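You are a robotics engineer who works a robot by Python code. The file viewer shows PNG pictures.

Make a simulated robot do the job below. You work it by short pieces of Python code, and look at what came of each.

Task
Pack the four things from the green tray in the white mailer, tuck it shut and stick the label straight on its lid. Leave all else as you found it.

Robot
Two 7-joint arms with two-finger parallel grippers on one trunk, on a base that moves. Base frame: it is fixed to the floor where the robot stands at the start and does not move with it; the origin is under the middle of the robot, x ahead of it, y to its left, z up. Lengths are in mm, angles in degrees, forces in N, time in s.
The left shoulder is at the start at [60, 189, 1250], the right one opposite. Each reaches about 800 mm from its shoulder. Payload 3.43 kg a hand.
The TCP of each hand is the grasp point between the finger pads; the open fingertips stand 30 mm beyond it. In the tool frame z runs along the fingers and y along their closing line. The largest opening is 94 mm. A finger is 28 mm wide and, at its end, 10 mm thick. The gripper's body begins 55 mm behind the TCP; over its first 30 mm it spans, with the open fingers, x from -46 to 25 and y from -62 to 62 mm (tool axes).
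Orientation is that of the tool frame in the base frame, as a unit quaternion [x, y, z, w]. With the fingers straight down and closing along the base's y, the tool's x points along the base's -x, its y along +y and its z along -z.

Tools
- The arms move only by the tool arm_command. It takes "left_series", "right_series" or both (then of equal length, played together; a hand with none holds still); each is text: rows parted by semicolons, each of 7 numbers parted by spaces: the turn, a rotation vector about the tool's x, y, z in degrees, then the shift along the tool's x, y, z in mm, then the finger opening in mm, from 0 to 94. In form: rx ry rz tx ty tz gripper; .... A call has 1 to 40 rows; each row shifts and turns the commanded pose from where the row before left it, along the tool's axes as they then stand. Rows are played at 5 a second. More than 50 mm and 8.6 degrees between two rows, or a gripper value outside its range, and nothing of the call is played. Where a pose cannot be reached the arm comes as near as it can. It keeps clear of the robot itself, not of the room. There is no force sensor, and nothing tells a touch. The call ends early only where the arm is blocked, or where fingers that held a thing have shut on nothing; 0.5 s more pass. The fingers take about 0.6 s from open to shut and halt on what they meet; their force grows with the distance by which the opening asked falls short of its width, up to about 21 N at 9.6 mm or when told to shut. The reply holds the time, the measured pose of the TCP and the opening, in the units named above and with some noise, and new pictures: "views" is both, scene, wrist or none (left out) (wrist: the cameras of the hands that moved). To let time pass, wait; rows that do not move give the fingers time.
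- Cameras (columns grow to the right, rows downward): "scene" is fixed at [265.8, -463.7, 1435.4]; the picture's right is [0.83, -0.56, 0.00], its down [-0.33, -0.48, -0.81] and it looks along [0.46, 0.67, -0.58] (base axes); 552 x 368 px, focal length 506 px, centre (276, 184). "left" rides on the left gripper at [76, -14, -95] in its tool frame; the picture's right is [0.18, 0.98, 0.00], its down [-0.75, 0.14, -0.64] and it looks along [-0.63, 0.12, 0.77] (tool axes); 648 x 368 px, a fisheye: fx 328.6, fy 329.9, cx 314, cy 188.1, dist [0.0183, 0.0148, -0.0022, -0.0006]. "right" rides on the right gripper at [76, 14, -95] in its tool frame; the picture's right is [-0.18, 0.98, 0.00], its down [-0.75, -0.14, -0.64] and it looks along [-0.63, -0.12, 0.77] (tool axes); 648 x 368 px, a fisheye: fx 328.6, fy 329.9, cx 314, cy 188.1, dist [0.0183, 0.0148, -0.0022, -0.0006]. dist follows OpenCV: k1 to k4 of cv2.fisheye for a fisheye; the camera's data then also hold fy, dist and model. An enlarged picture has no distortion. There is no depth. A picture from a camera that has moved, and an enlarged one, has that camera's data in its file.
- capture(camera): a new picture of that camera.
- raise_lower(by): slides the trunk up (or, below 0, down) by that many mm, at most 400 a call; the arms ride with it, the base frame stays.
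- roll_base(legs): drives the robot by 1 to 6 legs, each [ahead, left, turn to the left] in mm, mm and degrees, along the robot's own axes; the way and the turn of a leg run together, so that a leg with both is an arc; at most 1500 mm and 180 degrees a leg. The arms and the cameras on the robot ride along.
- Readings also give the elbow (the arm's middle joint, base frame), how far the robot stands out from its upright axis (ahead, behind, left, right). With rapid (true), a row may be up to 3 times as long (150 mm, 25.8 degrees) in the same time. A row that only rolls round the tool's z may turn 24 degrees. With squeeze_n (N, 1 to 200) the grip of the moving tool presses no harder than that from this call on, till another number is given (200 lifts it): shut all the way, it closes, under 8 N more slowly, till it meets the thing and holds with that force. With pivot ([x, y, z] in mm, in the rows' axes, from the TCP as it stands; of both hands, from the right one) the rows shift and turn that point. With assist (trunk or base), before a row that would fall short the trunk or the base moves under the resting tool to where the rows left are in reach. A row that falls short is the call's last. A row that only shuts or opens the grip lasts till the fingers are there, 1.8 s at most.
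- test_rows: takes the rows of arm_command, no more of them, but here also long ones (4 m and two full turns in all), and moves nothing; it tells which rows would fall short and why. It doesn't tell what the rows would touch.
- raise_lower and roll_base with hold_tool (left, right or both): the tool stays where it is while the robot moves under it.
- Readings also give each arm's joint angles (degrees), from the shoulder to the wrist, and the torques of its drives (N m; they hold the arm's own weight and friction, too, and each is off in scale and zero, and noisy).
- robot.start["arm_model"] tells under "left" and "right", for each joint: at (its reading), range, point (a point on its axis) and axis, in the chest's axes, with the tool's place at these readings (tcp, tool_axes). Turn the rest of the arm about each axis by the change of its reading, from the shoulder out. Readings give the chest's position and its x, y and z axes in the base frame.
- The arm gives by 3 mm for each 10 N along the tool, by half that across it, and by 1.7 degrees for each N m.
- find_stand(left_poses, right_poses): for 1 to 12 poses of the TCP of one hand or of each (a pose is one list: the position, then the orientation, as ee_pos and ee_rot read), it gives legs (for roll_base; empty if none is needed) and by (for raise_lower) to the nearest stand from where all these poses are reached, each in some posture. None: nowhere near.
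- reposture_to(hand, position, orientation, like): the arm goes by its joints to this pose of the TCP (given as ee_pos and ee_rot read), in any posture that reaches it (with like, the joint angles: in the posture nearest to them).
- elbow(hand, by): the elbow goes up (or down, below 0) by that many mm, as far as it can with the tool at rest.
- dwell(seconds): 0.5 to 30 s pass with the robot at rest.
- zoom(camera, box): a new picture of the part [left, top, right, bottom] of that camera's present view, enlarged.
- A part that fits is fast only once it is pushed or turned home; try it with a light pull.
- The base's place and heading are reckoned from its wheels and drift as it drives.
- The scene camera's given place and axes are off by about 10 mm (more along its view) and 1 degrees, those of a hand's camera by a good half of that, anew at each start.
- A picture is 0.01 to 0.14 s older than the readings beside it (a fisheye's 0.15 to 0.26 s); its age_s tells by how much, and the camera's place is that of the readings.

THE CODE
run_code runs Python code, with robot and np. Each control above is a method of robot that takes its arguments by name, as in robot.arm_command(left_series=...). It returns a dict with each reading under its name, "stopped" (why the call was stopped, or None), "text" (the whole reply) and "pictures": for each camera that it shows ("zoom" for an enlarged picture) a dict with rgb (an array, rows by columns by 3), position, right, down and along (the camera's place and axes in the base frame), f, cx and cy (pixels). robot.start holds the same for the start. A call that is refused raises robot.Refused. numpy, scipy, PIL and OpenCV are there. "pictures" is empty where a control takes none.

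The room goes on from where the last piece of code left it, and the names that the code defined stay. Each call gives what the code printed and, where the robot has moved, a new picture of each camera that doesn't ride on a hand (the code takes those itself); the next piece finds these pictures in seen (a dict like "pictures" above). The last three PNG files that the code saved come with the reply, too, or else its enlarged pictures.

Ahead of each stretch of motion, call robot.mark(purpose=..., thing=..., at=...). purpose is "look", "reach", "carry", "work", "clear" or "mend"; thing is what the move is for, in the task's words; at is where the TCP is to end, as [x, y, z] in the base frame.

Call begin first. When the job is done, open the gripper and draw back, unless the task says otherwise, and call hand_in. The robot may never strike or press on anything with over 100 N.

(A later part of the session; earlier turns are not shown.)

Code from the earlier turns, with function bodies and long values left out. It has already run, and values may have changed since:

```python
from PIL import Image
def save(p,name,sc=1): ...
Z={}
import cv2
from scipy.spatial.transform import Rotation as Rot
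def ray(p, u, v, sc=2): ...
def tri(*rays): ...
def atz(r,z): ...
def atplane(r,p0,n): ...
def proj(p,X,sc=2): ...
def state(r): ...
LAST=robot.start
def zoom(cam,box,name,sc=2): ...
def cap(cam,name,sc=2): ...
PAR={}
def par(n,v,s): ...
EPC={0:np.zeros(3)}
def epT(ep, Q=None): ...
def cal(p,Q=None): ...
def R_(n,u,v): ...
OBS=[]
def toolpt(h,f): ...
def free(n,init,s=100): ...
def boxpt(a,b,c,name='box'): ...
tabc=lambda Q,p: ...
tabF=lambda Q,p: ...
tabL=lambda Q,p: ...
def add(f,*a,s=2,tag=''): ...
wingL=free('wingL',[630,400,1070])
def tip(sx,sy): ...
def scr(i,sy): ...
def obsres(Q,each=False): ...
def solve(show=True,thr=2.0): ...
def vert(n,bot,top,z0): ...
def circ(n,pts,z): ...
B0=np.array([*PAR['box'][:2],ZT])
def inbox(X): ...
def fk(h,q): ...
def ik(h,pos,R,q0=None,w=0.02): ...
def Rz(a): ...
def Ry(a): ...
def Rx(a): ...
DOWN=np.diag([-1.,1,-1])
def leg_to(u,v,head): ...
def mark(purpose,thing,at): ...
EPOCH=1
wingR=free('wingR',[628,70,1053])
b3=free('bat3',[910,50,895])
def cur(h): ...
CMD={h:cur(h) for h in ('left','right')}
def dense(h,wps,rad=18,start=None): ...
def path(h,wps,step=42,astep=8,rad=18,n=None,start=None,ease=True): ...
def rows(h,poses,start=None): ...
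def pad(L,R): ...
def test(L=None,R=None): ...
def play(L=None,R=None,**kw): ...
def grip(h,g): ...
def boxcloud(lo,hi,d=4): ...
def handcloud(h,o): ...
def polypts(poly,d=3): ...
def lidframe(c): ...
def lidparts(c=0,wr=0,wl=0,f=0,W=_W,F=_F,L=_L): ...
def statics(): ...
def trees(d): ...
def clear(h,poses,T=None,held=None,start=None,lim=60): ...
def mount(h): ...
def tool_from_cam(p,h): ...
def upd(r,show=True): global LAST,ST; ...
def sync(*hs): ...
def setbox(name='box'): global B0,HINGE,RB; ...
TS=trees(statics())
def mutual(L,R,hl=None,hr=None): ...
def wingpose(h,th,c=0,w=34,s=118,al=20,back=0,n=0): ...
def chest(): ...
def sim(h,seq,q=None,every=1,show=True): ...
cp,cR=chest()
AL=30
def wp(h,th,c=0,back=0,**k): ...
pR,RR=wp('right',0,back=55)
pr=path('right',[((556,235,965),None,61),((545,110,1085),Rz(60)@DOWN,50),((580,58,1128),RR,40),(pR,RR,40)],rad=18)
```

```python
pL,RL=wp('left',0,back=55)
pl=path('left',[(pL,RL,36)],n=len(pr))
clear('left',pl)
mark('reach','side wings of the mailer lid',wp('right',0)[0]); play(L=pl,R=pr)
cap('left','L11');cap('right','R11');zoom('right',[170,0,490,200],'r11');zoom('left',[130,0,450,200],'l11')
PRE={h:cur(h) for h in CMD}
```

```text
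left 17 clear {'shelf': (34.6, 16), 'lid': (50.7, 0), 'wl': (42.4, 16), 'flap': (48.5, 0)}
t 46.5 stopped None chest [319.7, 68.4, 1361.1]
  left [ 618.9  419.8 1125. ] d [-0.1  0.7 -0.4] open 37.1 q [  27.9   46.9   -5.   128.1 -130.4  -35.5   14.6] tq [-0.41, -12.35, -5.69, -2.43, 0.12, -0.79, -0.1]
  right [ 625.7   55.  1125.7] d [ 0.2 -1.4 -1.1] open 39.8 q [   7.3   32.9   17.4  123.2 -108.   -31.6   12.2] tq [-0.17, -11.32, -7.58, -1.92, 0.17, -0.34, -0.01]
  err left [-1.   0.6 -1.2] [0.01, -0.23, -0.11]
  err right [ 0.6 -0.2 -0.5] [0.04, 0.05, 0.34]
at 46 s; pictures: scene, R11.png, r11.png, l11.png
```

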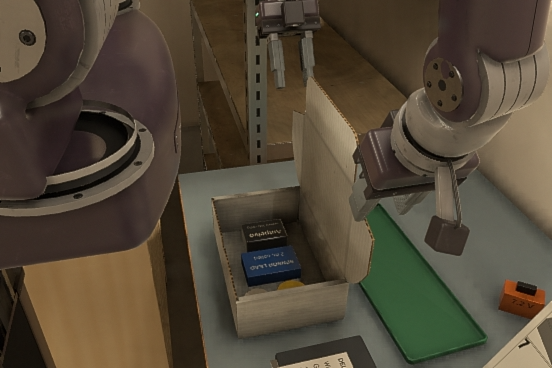

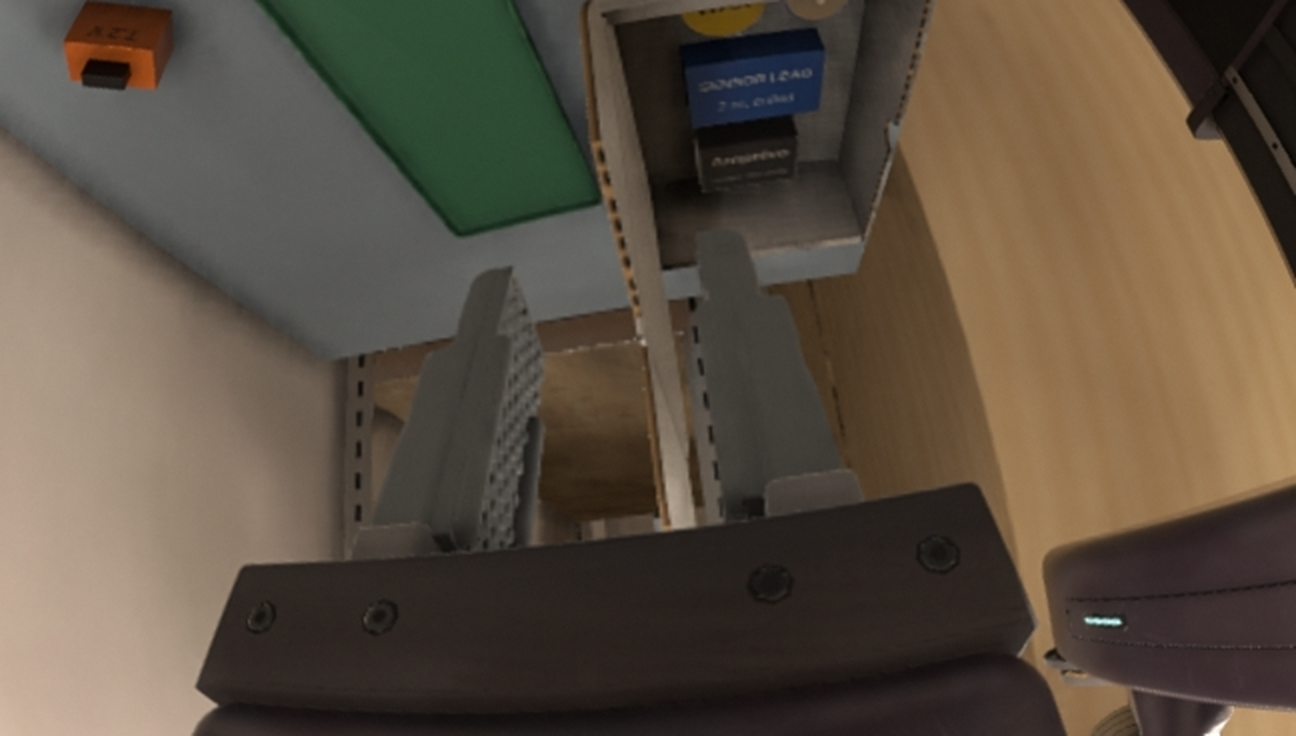

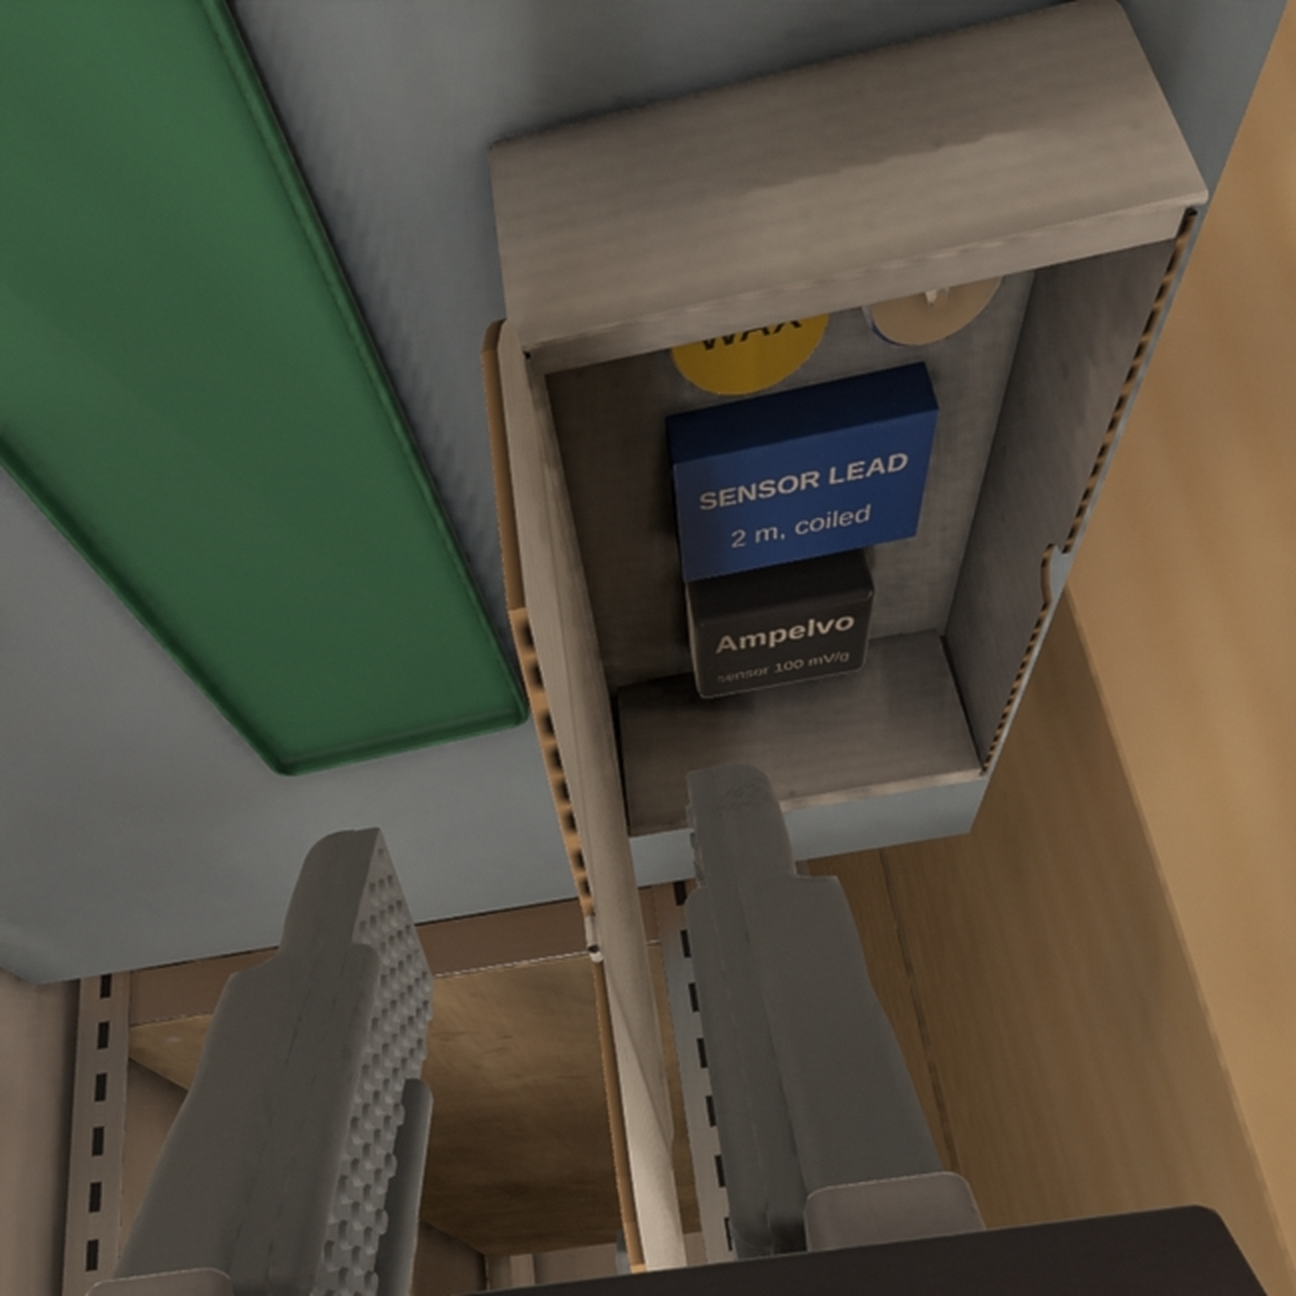

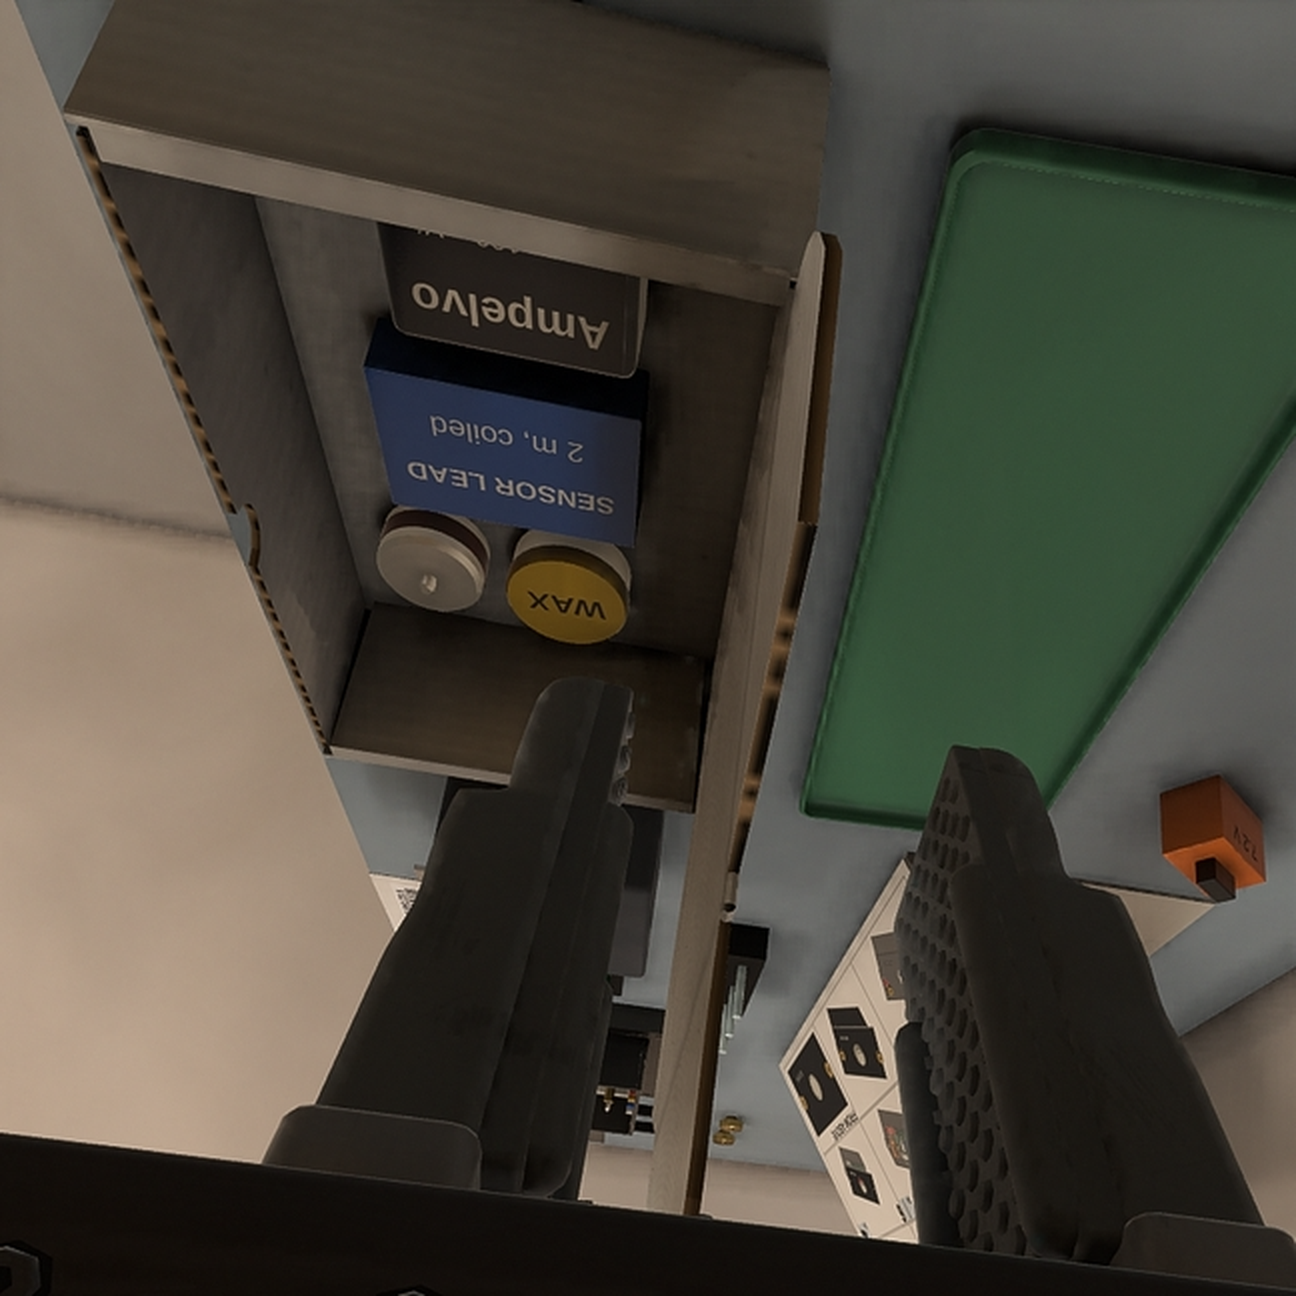

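```python
r=robot.roll_base(legs=[[-220,0,0]],hold_tool='both')
EPOCH=2; EPC[2]=EPC[1].copy(); par('ep2',PAR['ep1'].copy(),[.15,.15,1.5,10,10,1.5])
upd(r); print(r['text'])
zoom('right',[170,0,490,200],'r12');zoom('left',[130,0,450,200],'l12');zoom('scene',[200,0,500,230],'s12')
```

```text
t 51.6 stopped None chest [113.5, 142.7, 1360.4]
  left [ 616.9  417.3 1124.9] d [-0.  -1.   1.2] open 37.1 q [  16.8   74.1  -15.4   72.7 -147.2  -62.    53.8] tq [-0.3, -18.11, -8.99, -5.36, 0.49, -0.5, -0.12]
  right [ 620.9   54.8 1124.6] d [-1.2  0.2 -1.1] open 39.8 q [   4.1   65.1   -4.2   74.9 -141.4  -53.4   59.7] tq [0.45, -18.39, -11.52, -3.94, 0.52, -0.12, -0.02]
time: 51.6
left_ee_pos: [731.1, 175.2, 1123.9]
left_ee_rot: [0.792, 0.554, -0.21, 0.15]
left_opening: 37.1
left_joint angles: [16.8, 74.1, -15.4, 72.7, -147.2, -62.0, 53.8]
left_joint torques: [-0.3, -18.11, -8.99, -5.36, 0.49, -0.5, -0.12]
left_elbow: [536.0, 286.3, 1457.4]
right_ee_pos: [608.0, -166.6, 1125.4]
right_ee_rot: [-0.555, 0.79, 0.149, 0.214]
right_opening: 39.8
right_joint angles: [4.1, 65.1, -4.2, 74.9, -141.4, -53.4, 59.7]
right_joint torques: [0.45, -18.39, -11.52, -3.94, 0.52, -0.12, -0.02]
right_elbow: [375.3, -174.6, 1473.9]
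trunk travel left (down, up): [-933.0, 57.0]
robot x, y, heading: [108.0, 145.5, -19.9]
stands out: [628.0, 249.0, 404.0, 285.0]
chest position: [113.5, 142.7, 1360.4]
chest axes: [[0.9404, -0.34, -0.0031], [0.34, 0.9404, -0.0004], [0.003, -0.0007, 1.0]]
at 52 s; pictures: scene, r12.png, l12.png, s12.png
```

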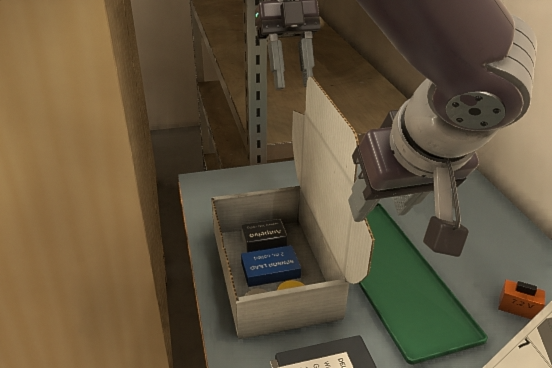

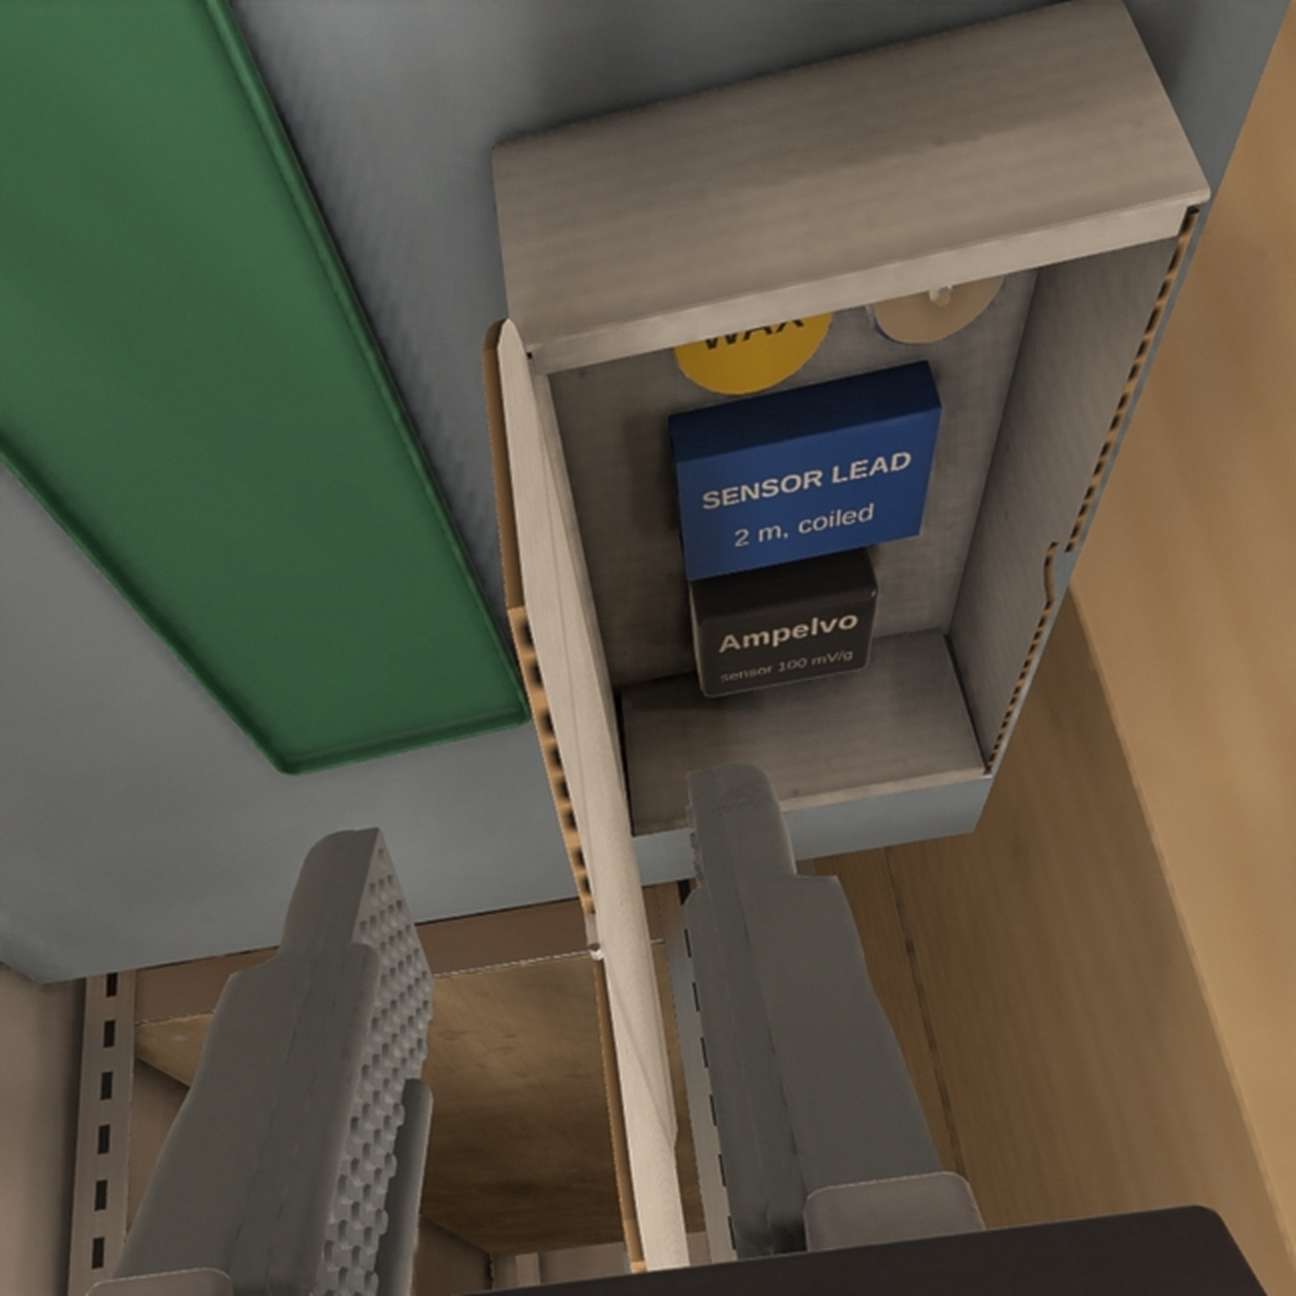

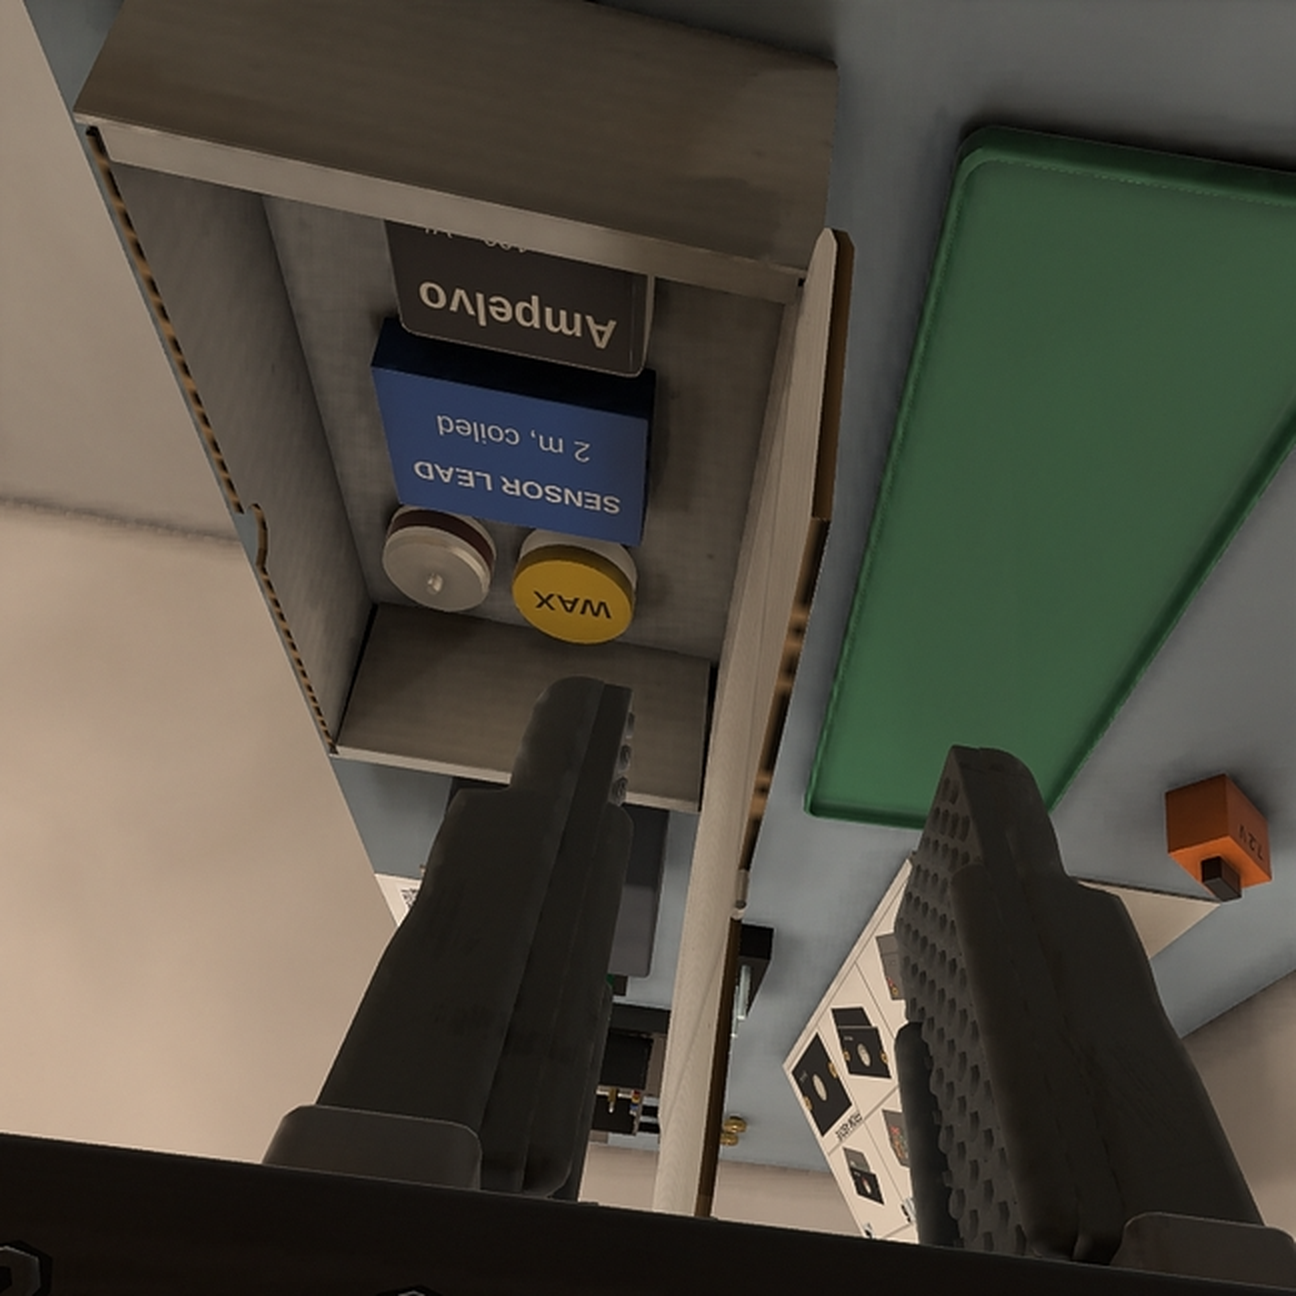

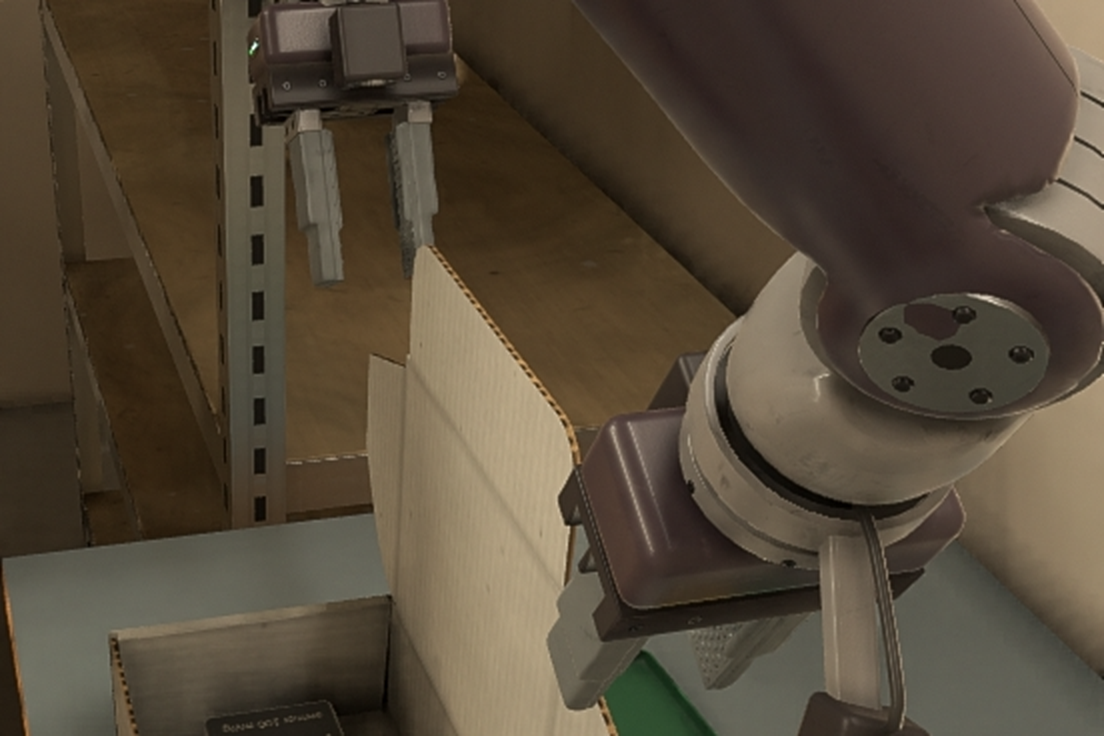

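```python
def nuis(st,h,Q):
    k='n%s%d'%(h[0],id(st)%100000)
    if k not in Q: return np.eye(3),np.zeros(3)
    e=Q[k]; Rn=Rot.from_rotvec(np.radians(e[:3])).as_matrix(); c=st[h][0]
    return Rn,c-Rn@c+e[3:]
def cal(p,Q=None):
    Q=Q or PAR
    if isinstance(p,str): p=Z[p]
    e=Q[p['cam']]
    C=np.stack([p['right'],p['down'],p['along']],1)
    pos=p['position']+C@e[3:]; C=C@Rot.from_rotvec(np.radians(e[:3])).as_matrix()
    if p['cam']!='scene':
        Rn,tn=nuis(p['st'],p['cam'],Q); pos=Rn@pos+tn; C=Rn@C
    A,b=epT(0 if p['cam']=='scene' else p['ep'],Q)
    q=dict(p); q['position']=A@pos+b; C=A@C
    q['right'],q['down'],q['along']=C[:,0],C[:,1],C[:,2]
    return q
def toolpt(h,f):
    def g(Q,p):
        A,b=epT(p['ep'],Q); t,R,o=p['st'][h]; Rn,tn=nuis(p['st'],h,Q)
        return A@(Rn@(t+R@np.array(f(Q,o),float))+tn)+b
    return g
for i,o in enumerate(OBS):
    if o[5] in('tip','scr','stip','sscr'):
        cv=dict(zip(o[3].__code__.co_freevars,[c.cell_contents for c in o[3].__closure__]))
        OBS[i]=(*o[:3],toolpt(cv['h'],cv['f']),*o[4:])
add(boxpt(0,-1,.99),('r11',1208,194),('r12',1210,192),('l11',326,758),('l12',332,757),s=3,tag='FRt')
add(boxpt(0,1,.99),('r11',987,777),('r12',992,776),('l11',64,110),('l12',74,110),s=3,tag='FLt')
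add(boxpt(1,-1,0.02),('r11',489,147),('r12',492,147),s=4,tag='BRb');add(boxpt(1,1,0.02),('l11',830,68),('l12',838,66),s=4,tag='BLb')
add(tabc,('r11',971,833),('r12',975,831),tag='tabc')
add(wingR,('r11',525,609),('r12',524,607),tag='wingR');add(wingL,('l11',798,520),('l12',812,517),tag='wingL')
k1=free('k1',[585,210,886]);add(k1,('r11',672,463),('r12',676,462),('l11',634,548),('l12',640,546),tag='k1')
k2=free('k2',[500,263,886]);add(k2,('r11',916,535),('r12',920,534),('l11',364,367),('l12',372,365),tag='k2')
add(b3,('l11',1267,882),('l12',1272,880),tag='bat3')
for (i,sy),a in [((2,1),(636,631)),((1,1),(696,620))]: add(toolpt('right',scr(i,sy)),('s12',*a),s=2,tag='sscr')
def addnuis():
    for o in OBS:
        p=Z[o[0]]
        if p['cam']!='scene': par('n%s%d'%(p['cam'][0],id(p['st'])%100000),[0]*6,[.12]*3+[.8]*3)
addnuis()
import time;t0=time.time();solve();print(time.time()-t0)
```

```text
scene [0.89, -0.06, -0.65, -0.72, -1.1, 2.08] +- [0.1, 0.1, 0.1, 1.5, 1.2, 1.5]
left [-0.1, -0.49, -0.02, -0.17, 3.7, 6.73] +- [0.1, 0.1, 0.1, 0.2, 0.4, 0.6]
right [0.21, 0.05, 0.51, 2.46, -2.65, -7.38] +- [0.1, 0.1, 0.1, 0.2, 0.4, 0.7]
box [469.43, 236.08, 0.75, 239.03, 154.72, 74.45] +- [0.9, 0.8, 0.2, 0.6, 0.5, 0.5]
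tab [419.23, 552.18, 860.37, 0.59] +- [1.3, 1.3, 0.9, 0.1]
labBL [584.29, 12.18, 934.46] +- [1.0, 0.9, 0.9]
wingL [620.56, 408.2, 1053.87] +- [1.2, 1.1, 0.9]
doorc [339.89, 522.05, 6.29] +- [3.1, 3.6, 5.8]
hingeR [623.75, 130.4, 935.32] +- [1.2, 1.1, 1.1]
tip [13.63, 0.56, 29.77] +- [0.2, 0.3, 0.5]
scr [24.44, 21.52, 39.23, -64.04] +- [0.3, 0.1, 0.2, 0.6]
ep1 [-0.01, 0.05, -0.13, -5.23, -4.11, 0.25] +- [0.1, 0.1, 0.1, 1.6, 1.7, 0.7]
labBR [586.91, -64.05, 934.1] +- [1.2, 1.1, 1.2]
bar [494.36, 20.97, 933.8] +- [0.9, 0.9, 1.0]
barc [507.29, -2.28, 934.31] +- [0.9, 0.9, 1.1]
wingR [624.5, 67.54, 1053.57] +- [1.0, 1.0, 0.9]
bl1 [761.65, 177.93, 885.11] +- [1.2, 1.3, 1.1]
bl2 [765.17, 231.92, 885.11] +- [1.2, 1.3, 1.1]
stud [728.61, 145.47, 886.03] +- [1.2, 1.2, 1.2]
bat1 [872.59, 109.4, 894.39] +- [1.4, 1.5, 1.2]
bat2 [855.22, 85.96, 894.34] +- [1.4, 1.4, 1.2]
bat3 [916.25, 77.25, 893.57] +- [1.5, 1.6, 1.2]
bat4 [854.53, 85.92] +- [1.4, 1.4]
cardc [753.93, -22.04, 870.78] +- [1.3, 1.3, 1.4]
ep2 [-0.02, 0.05, -0.14, -2.39, -3.43, 0.86] +- [0.1, 0.1, 0.2, 2.2, 2.3, 0.9]
k1 [586.23, 209.76, 882.9] +- [1.0, 1.1, 1.0]
k2 [500.76, 262.72, 883.2] +- [1.0, 1.0, 1.0]
nr10816 [0.11, -0.05, 0.03, -0.22, 0.03, -0.14] +- [0.1, 0.1, 0.1, 0.7, 0.7, 0.6]
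nl10816 [0.05, 0.03, -0.01, 0.23, -0.04, -0.07] +- [0.1, 0.1, 0.1, 0.7, 0.7, 0.7]
nr23264 [0.01, 0.05, 0.0, -0.54, -0.07, 1.24] +- [0.1, 0.1, 0.1, 0.5, 0.5, 0.5]
nl23264 [-0.08, 0.02, 0.04, -1.49, 0.09, -0.24] +- [0.1, 0.1, 0.1, 0.7, 0.6, 0.6]
nr90912 [-0.03, 0.04, -0.04, 0.27, -0.43, -1.27] +- [0.1, 0.1, 0.1, 0.5, 0.5, 0.6]
nr14400 [-0.01, 0.03, -0.0, 0.91, 0.5, 0.77] +- [0.1, 0.1, 0.1, 0.5, 0.5, 0.6]
nr17024 [-0.0, 0.0, 0.02, 0.21, 0.49, -0.02] +- [0.1, 0.1, 0.1, 0.6, 0.6, 0.6]
nr17728 [0.07, 0.05, 0.02, -0.68, 0.49, -0.28] +- [0.1, 0.1, 0.1, 0.5, 0.6, 0.6]
nr2080 [0.02, -0.06, -0.05, 0.87, -0.55, 0.05] +- [0.1, 0.1, 0.1, 0.8, 0.8, 0.7]
nl17728 [-0.01, -0.01, 0.03, 1.13, -1.33, 0.01] +- [0.1, 0.1, 0.1, 0.7, 0.7, 0.6]
nl2080 [0.01, 0.02, -0.08, -0.83, 0.55, 0.02] +- [0.1, 0.1, 0.1, 0.8, 0.8, 0.7]
  res l_tl (1296, 846) tabF [-11.3]
  res r_box (680, 872) tabL [5.6]
  res r2 (332, 772) bat2 [ 1.6 -3.8]
cost 62.89957566246623 466
8.444385528564453
at 52 s; pictures: none, as the robot has not moved
```

```python
def setbox(name='box'):
    global B0,RB,HINGE
    RB=Rz(PAR[name][2]); B0=np.array([*PAR[name][:2],PAR['tab'][2]]); HINGE=B0+RB@[154.4,0,74.6]
setbox()
def inbox(X): return RB.T@(X-B0)
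def rectify(n,o,ex,ey,w,h,res=4):
    q=cal(n); g=np.stack(np.meshgrid(np.arange(int(w*res)),np.arange(int(h*res))),-1)/res
    X=np.array(o)+g[...,:1]*np.array(ex)+g[...,1:]*np.array(ey)
    uv=proj(q,X.reshape(-1,3),1).reshape(*g.shape).astype(np.float32)-0.5
    return cv2.remap(Z[n]['rgb'],uv[...,0],uv[...,1],cv2.INTER_CUBIC)
ims=[]
for n in ['r1b','box']:
    im=rectify(n,B0+RB@[153.1,180,300],-RB[:,1],[0,0,-1],360,240,3.5)
    im=np.clip((im.astype(float)-70)*2.2,0,255).astype(np.uint8)
    for yv in (-108.5,108.5):
        for z in (70,150,230): cv2.drawMarker(im,(int((180-yv)*3.5),int((300-z)*3.5)),(255,0,0),cv2.MARKER_CROSS,10)
    for z in (74.6,224.6,291.6):
        for yv in (-80,0,80): cv2.drawMarker(im,(int((180-yv)*3.5),int((300-z)*3.5)),(255,0,0),cv2.MARKER_CROSS,10)
    Image.fromarray(im).save('rect_'+n+'.png')
print(inbox(tri(R_('r12',595,948),R_('s_w',522,86))[0]),inbox(tri(R_('l12',738,908),R_('l1a',993,412))[0]))
for n,q in [('r12',(1180,235)),('r12',(535,375)),('l12',(112,161)),('l12',(795,304))]: print(inbox(atz(R_(n,*q),B0[2]+74.5)))
```

```text
[ 154.1 -106.1  222.1] [154.6 107.9 224.4]
[   3.6 -111.4   74.5]
[ 151.7 -112.    74.5]
[  4.2 111.   74.5]
[151.8 111.7  74.5]
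at 52 s; pictures: rect_r1b.png, rect_box.png
```

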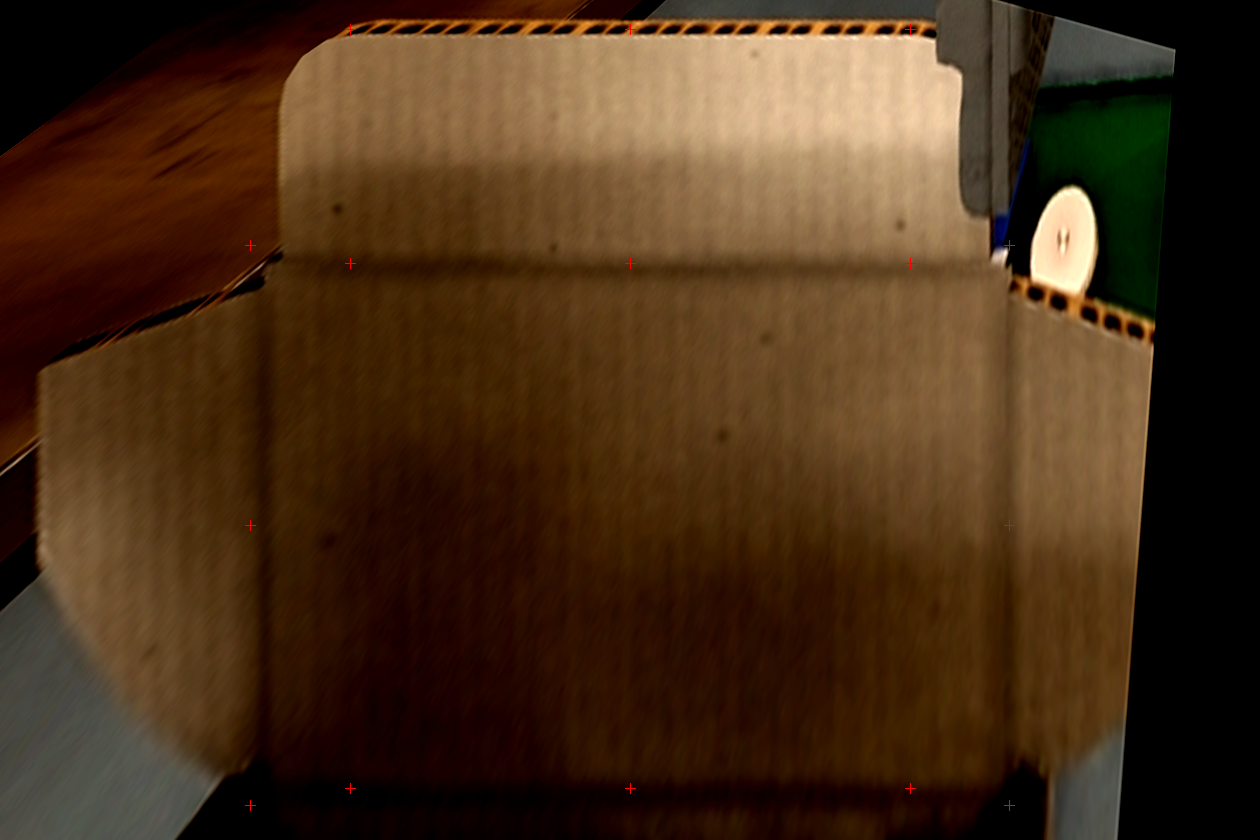

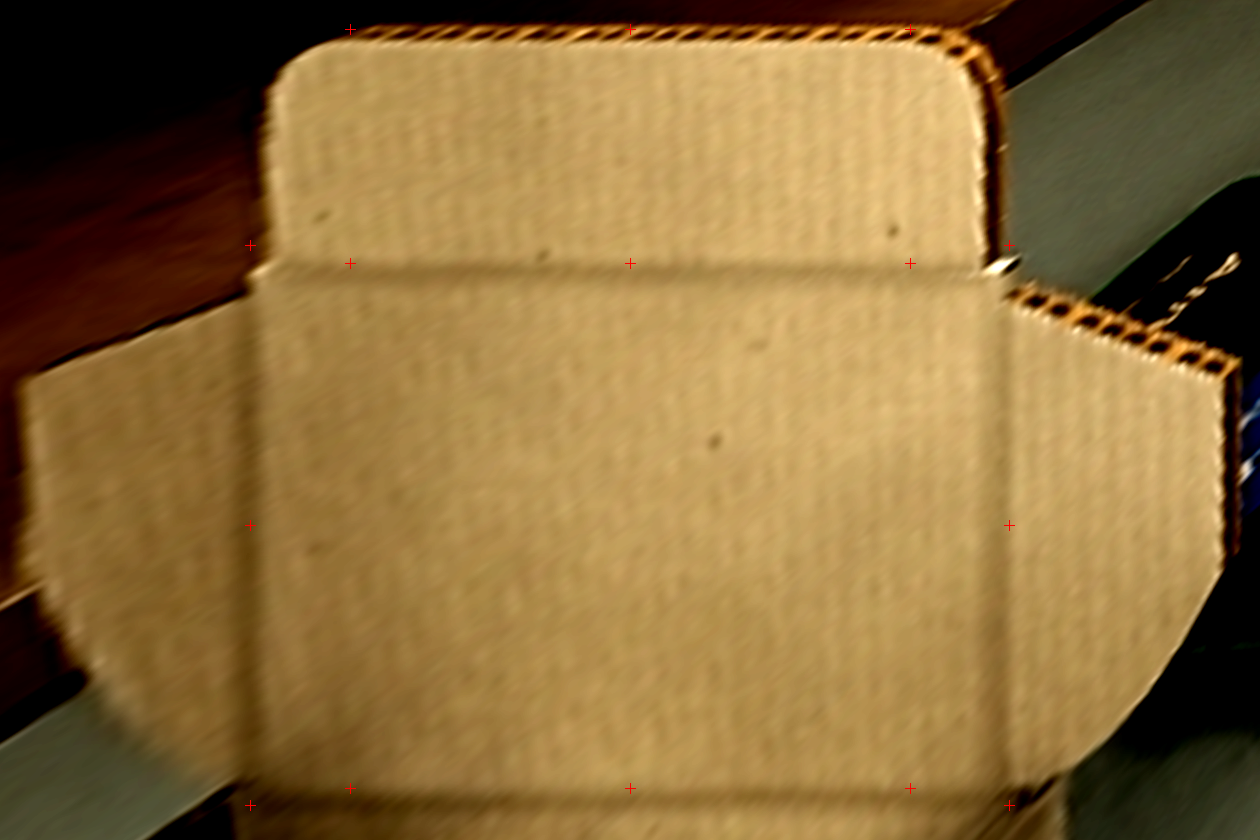

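```python
HW,LL,FF=106.8,150.3,66.
def setbox(name='box'):
    global B0,RB,HINGE
    RB=Rz(PAR[name][2]); B0=np.array([*PAR[name][:2],PAR['tab'][2]]); HINGE=B0+RB@[154.3,0,72.3]
setbox(); TS=trees(statics())
WING=np.array([(0,4),(11,4),(30,18),(47,38),(63.5,66),(63.5,121),(0,142)],float)
FLAP=np.array([(-102,0),(-102,44),(-95,60),(-80,66),(80,66),(95,60),(102,44),(102,0)],float)
LID=np.array([(-HW,0),(-HW,LL),(HW,LL),(HW,0)],float)
_W,_F,_L=polypts(WING,2),polypts(FLAP,2),polypts(LID,2)
def lidparts(c=0,wr=0,wl=0,f=0,outline=False):
    W,F,L=(WING,FLAP,LID) if outline else (_W,_F,_L)
    Rl=lidframe(c); out={'lid':np.c_[0*L[:,0],L]}
    for nm,sg,t in (('wr',-1,wr),('wl',1,wl)):
        t=np.radians(t); out[nm]=np.c_[-W[:,0]*np.sin(t),sg*(HW+W[:,0]*np.cos(t)),W[:,1]]
    t=np.radians(f); out['flap']=np.c_[-F[:,1]*np.sin(t),F[:,0],LL+F[:,1]*np.cos(t)]
    return {k:HINGE+v@Rl.T for k,v in out.items()}
def wingpose(h,th,c=0,w=34,s=118,al=20,back=0,n=0):
    sg=1 if h=='left' else -1; t=np.radians(th); a=np.radians(al); Rl=lidframe(c)
    wv=np.array([-np.sin(t),sg*np.cos(t),0]); sv=np.array([0,0,1.]); nv=np.array([np.cos(t),sg*np.sin(t),0])
    z=-np.cos(a)*sv-np.sin(a)*wv; x=np.cos(a)*wv-np.sin(a)*sv
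    tip_=np.array([0,sg*HW,0])+w*wv+s*sv+n*nv
    return HINGE+Rl@(tip_-(30+back)*z), Rl@np.stack([x,np.cross(z,x),z],1)
def wp(h,th,c=0,back=0,**k): return wingpose(h,th,c,back=back,**{'al':30,'w':31,'s':113,**k})
def overlay(n,*a,extra=(),**k):
    im=cv2.resize(Z[n]['rgb'],None,fx=2,fy=2,interpolation=cv2.INTER_CUBIC); q=cal(n)
    polys=list(lidparts(*a,outline=True,**k).values())+[B0+np.array([(0,-119.5,74),(154.7,-119.5,74),(154.7,119.5,74),(0,119.5,74)])@RB.T]+list(extra)
    for poly in polys:
        X=np.concatenate([np.linspace(p,r_,max(2,int(np.linalg.norm(p-r_)/4))) for p,r_ in zip(poly,np.roll(poly,-1,0))])
        X=X[(X-q['position'])@q['along']>5]
        for u,v in proj(q,X):
            if abs(u)<5000 and abs(v)<5000: cv2.circle(im,(int(u),int(v)),1,(255,0,0),-1)
    Image.fromarray(im).save(n+'.png')
sync()
pp={h:path(h,[(*wp(h,0),18)],step=22) for h in CMD}
TL=trees(lidparts())
a=clear('left',pp['left']);b=clear('right',pp['right']);r=test(pp['left'],pp['right'])
if min(a,b)>4 and 'every row is in reach' in r['text']:
    mark('reach','side wings of the mailer lid',wp('right',0)[0]); play(L=pp['left'],R=pp['right'])
    zoom('right',[170,0,490,260],'r13');zoom('left',[130,0,450,260],'l13');overlay('r13');overlay('l13')
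```

```text
left 5 clear {'shelf': (37.4, 0), 'lid': (20.9, 4), 'wl': (9.0, 4), 'flap': (36.4, 3)}
right 5 clear {'lid': (20.9, 4), 'wr': (8.9, 4), 'flap': (36.7, 3)}
5 rows: every row is in reach
t 53.0 stopped None chest [113.5, 142.8, 1360.4]
  left [ 622.1  392.3 1071.1] d [-0.5 -1.3  0.4] open 18.4 q [  14.    79.5  -13.    69.8 -144.8  -57.2   52.8] tq [-0.92, -17.32, -8.79, -5.38, 0.5, -0.55, -0.08]
  right [ 626.6   85.  1072.6] d [-0.8 -0.2 -0.1] open 17.9 q [   0.8   71.5   -2.5   70.8 -138.3  -48.7   58.9] tq [0.4, -18.66, -11.55, -3.71, 0.51, -0.13, -0.02]
  err left [ 0.4  1.4 -0.5] [-0.05, 0.22, -0.19]
  err right [ 0.8 -0.3  0.9] [-0.09, -0.0, -0.16]
at 53 s; pictures: scene, r13.png, l13.png
```

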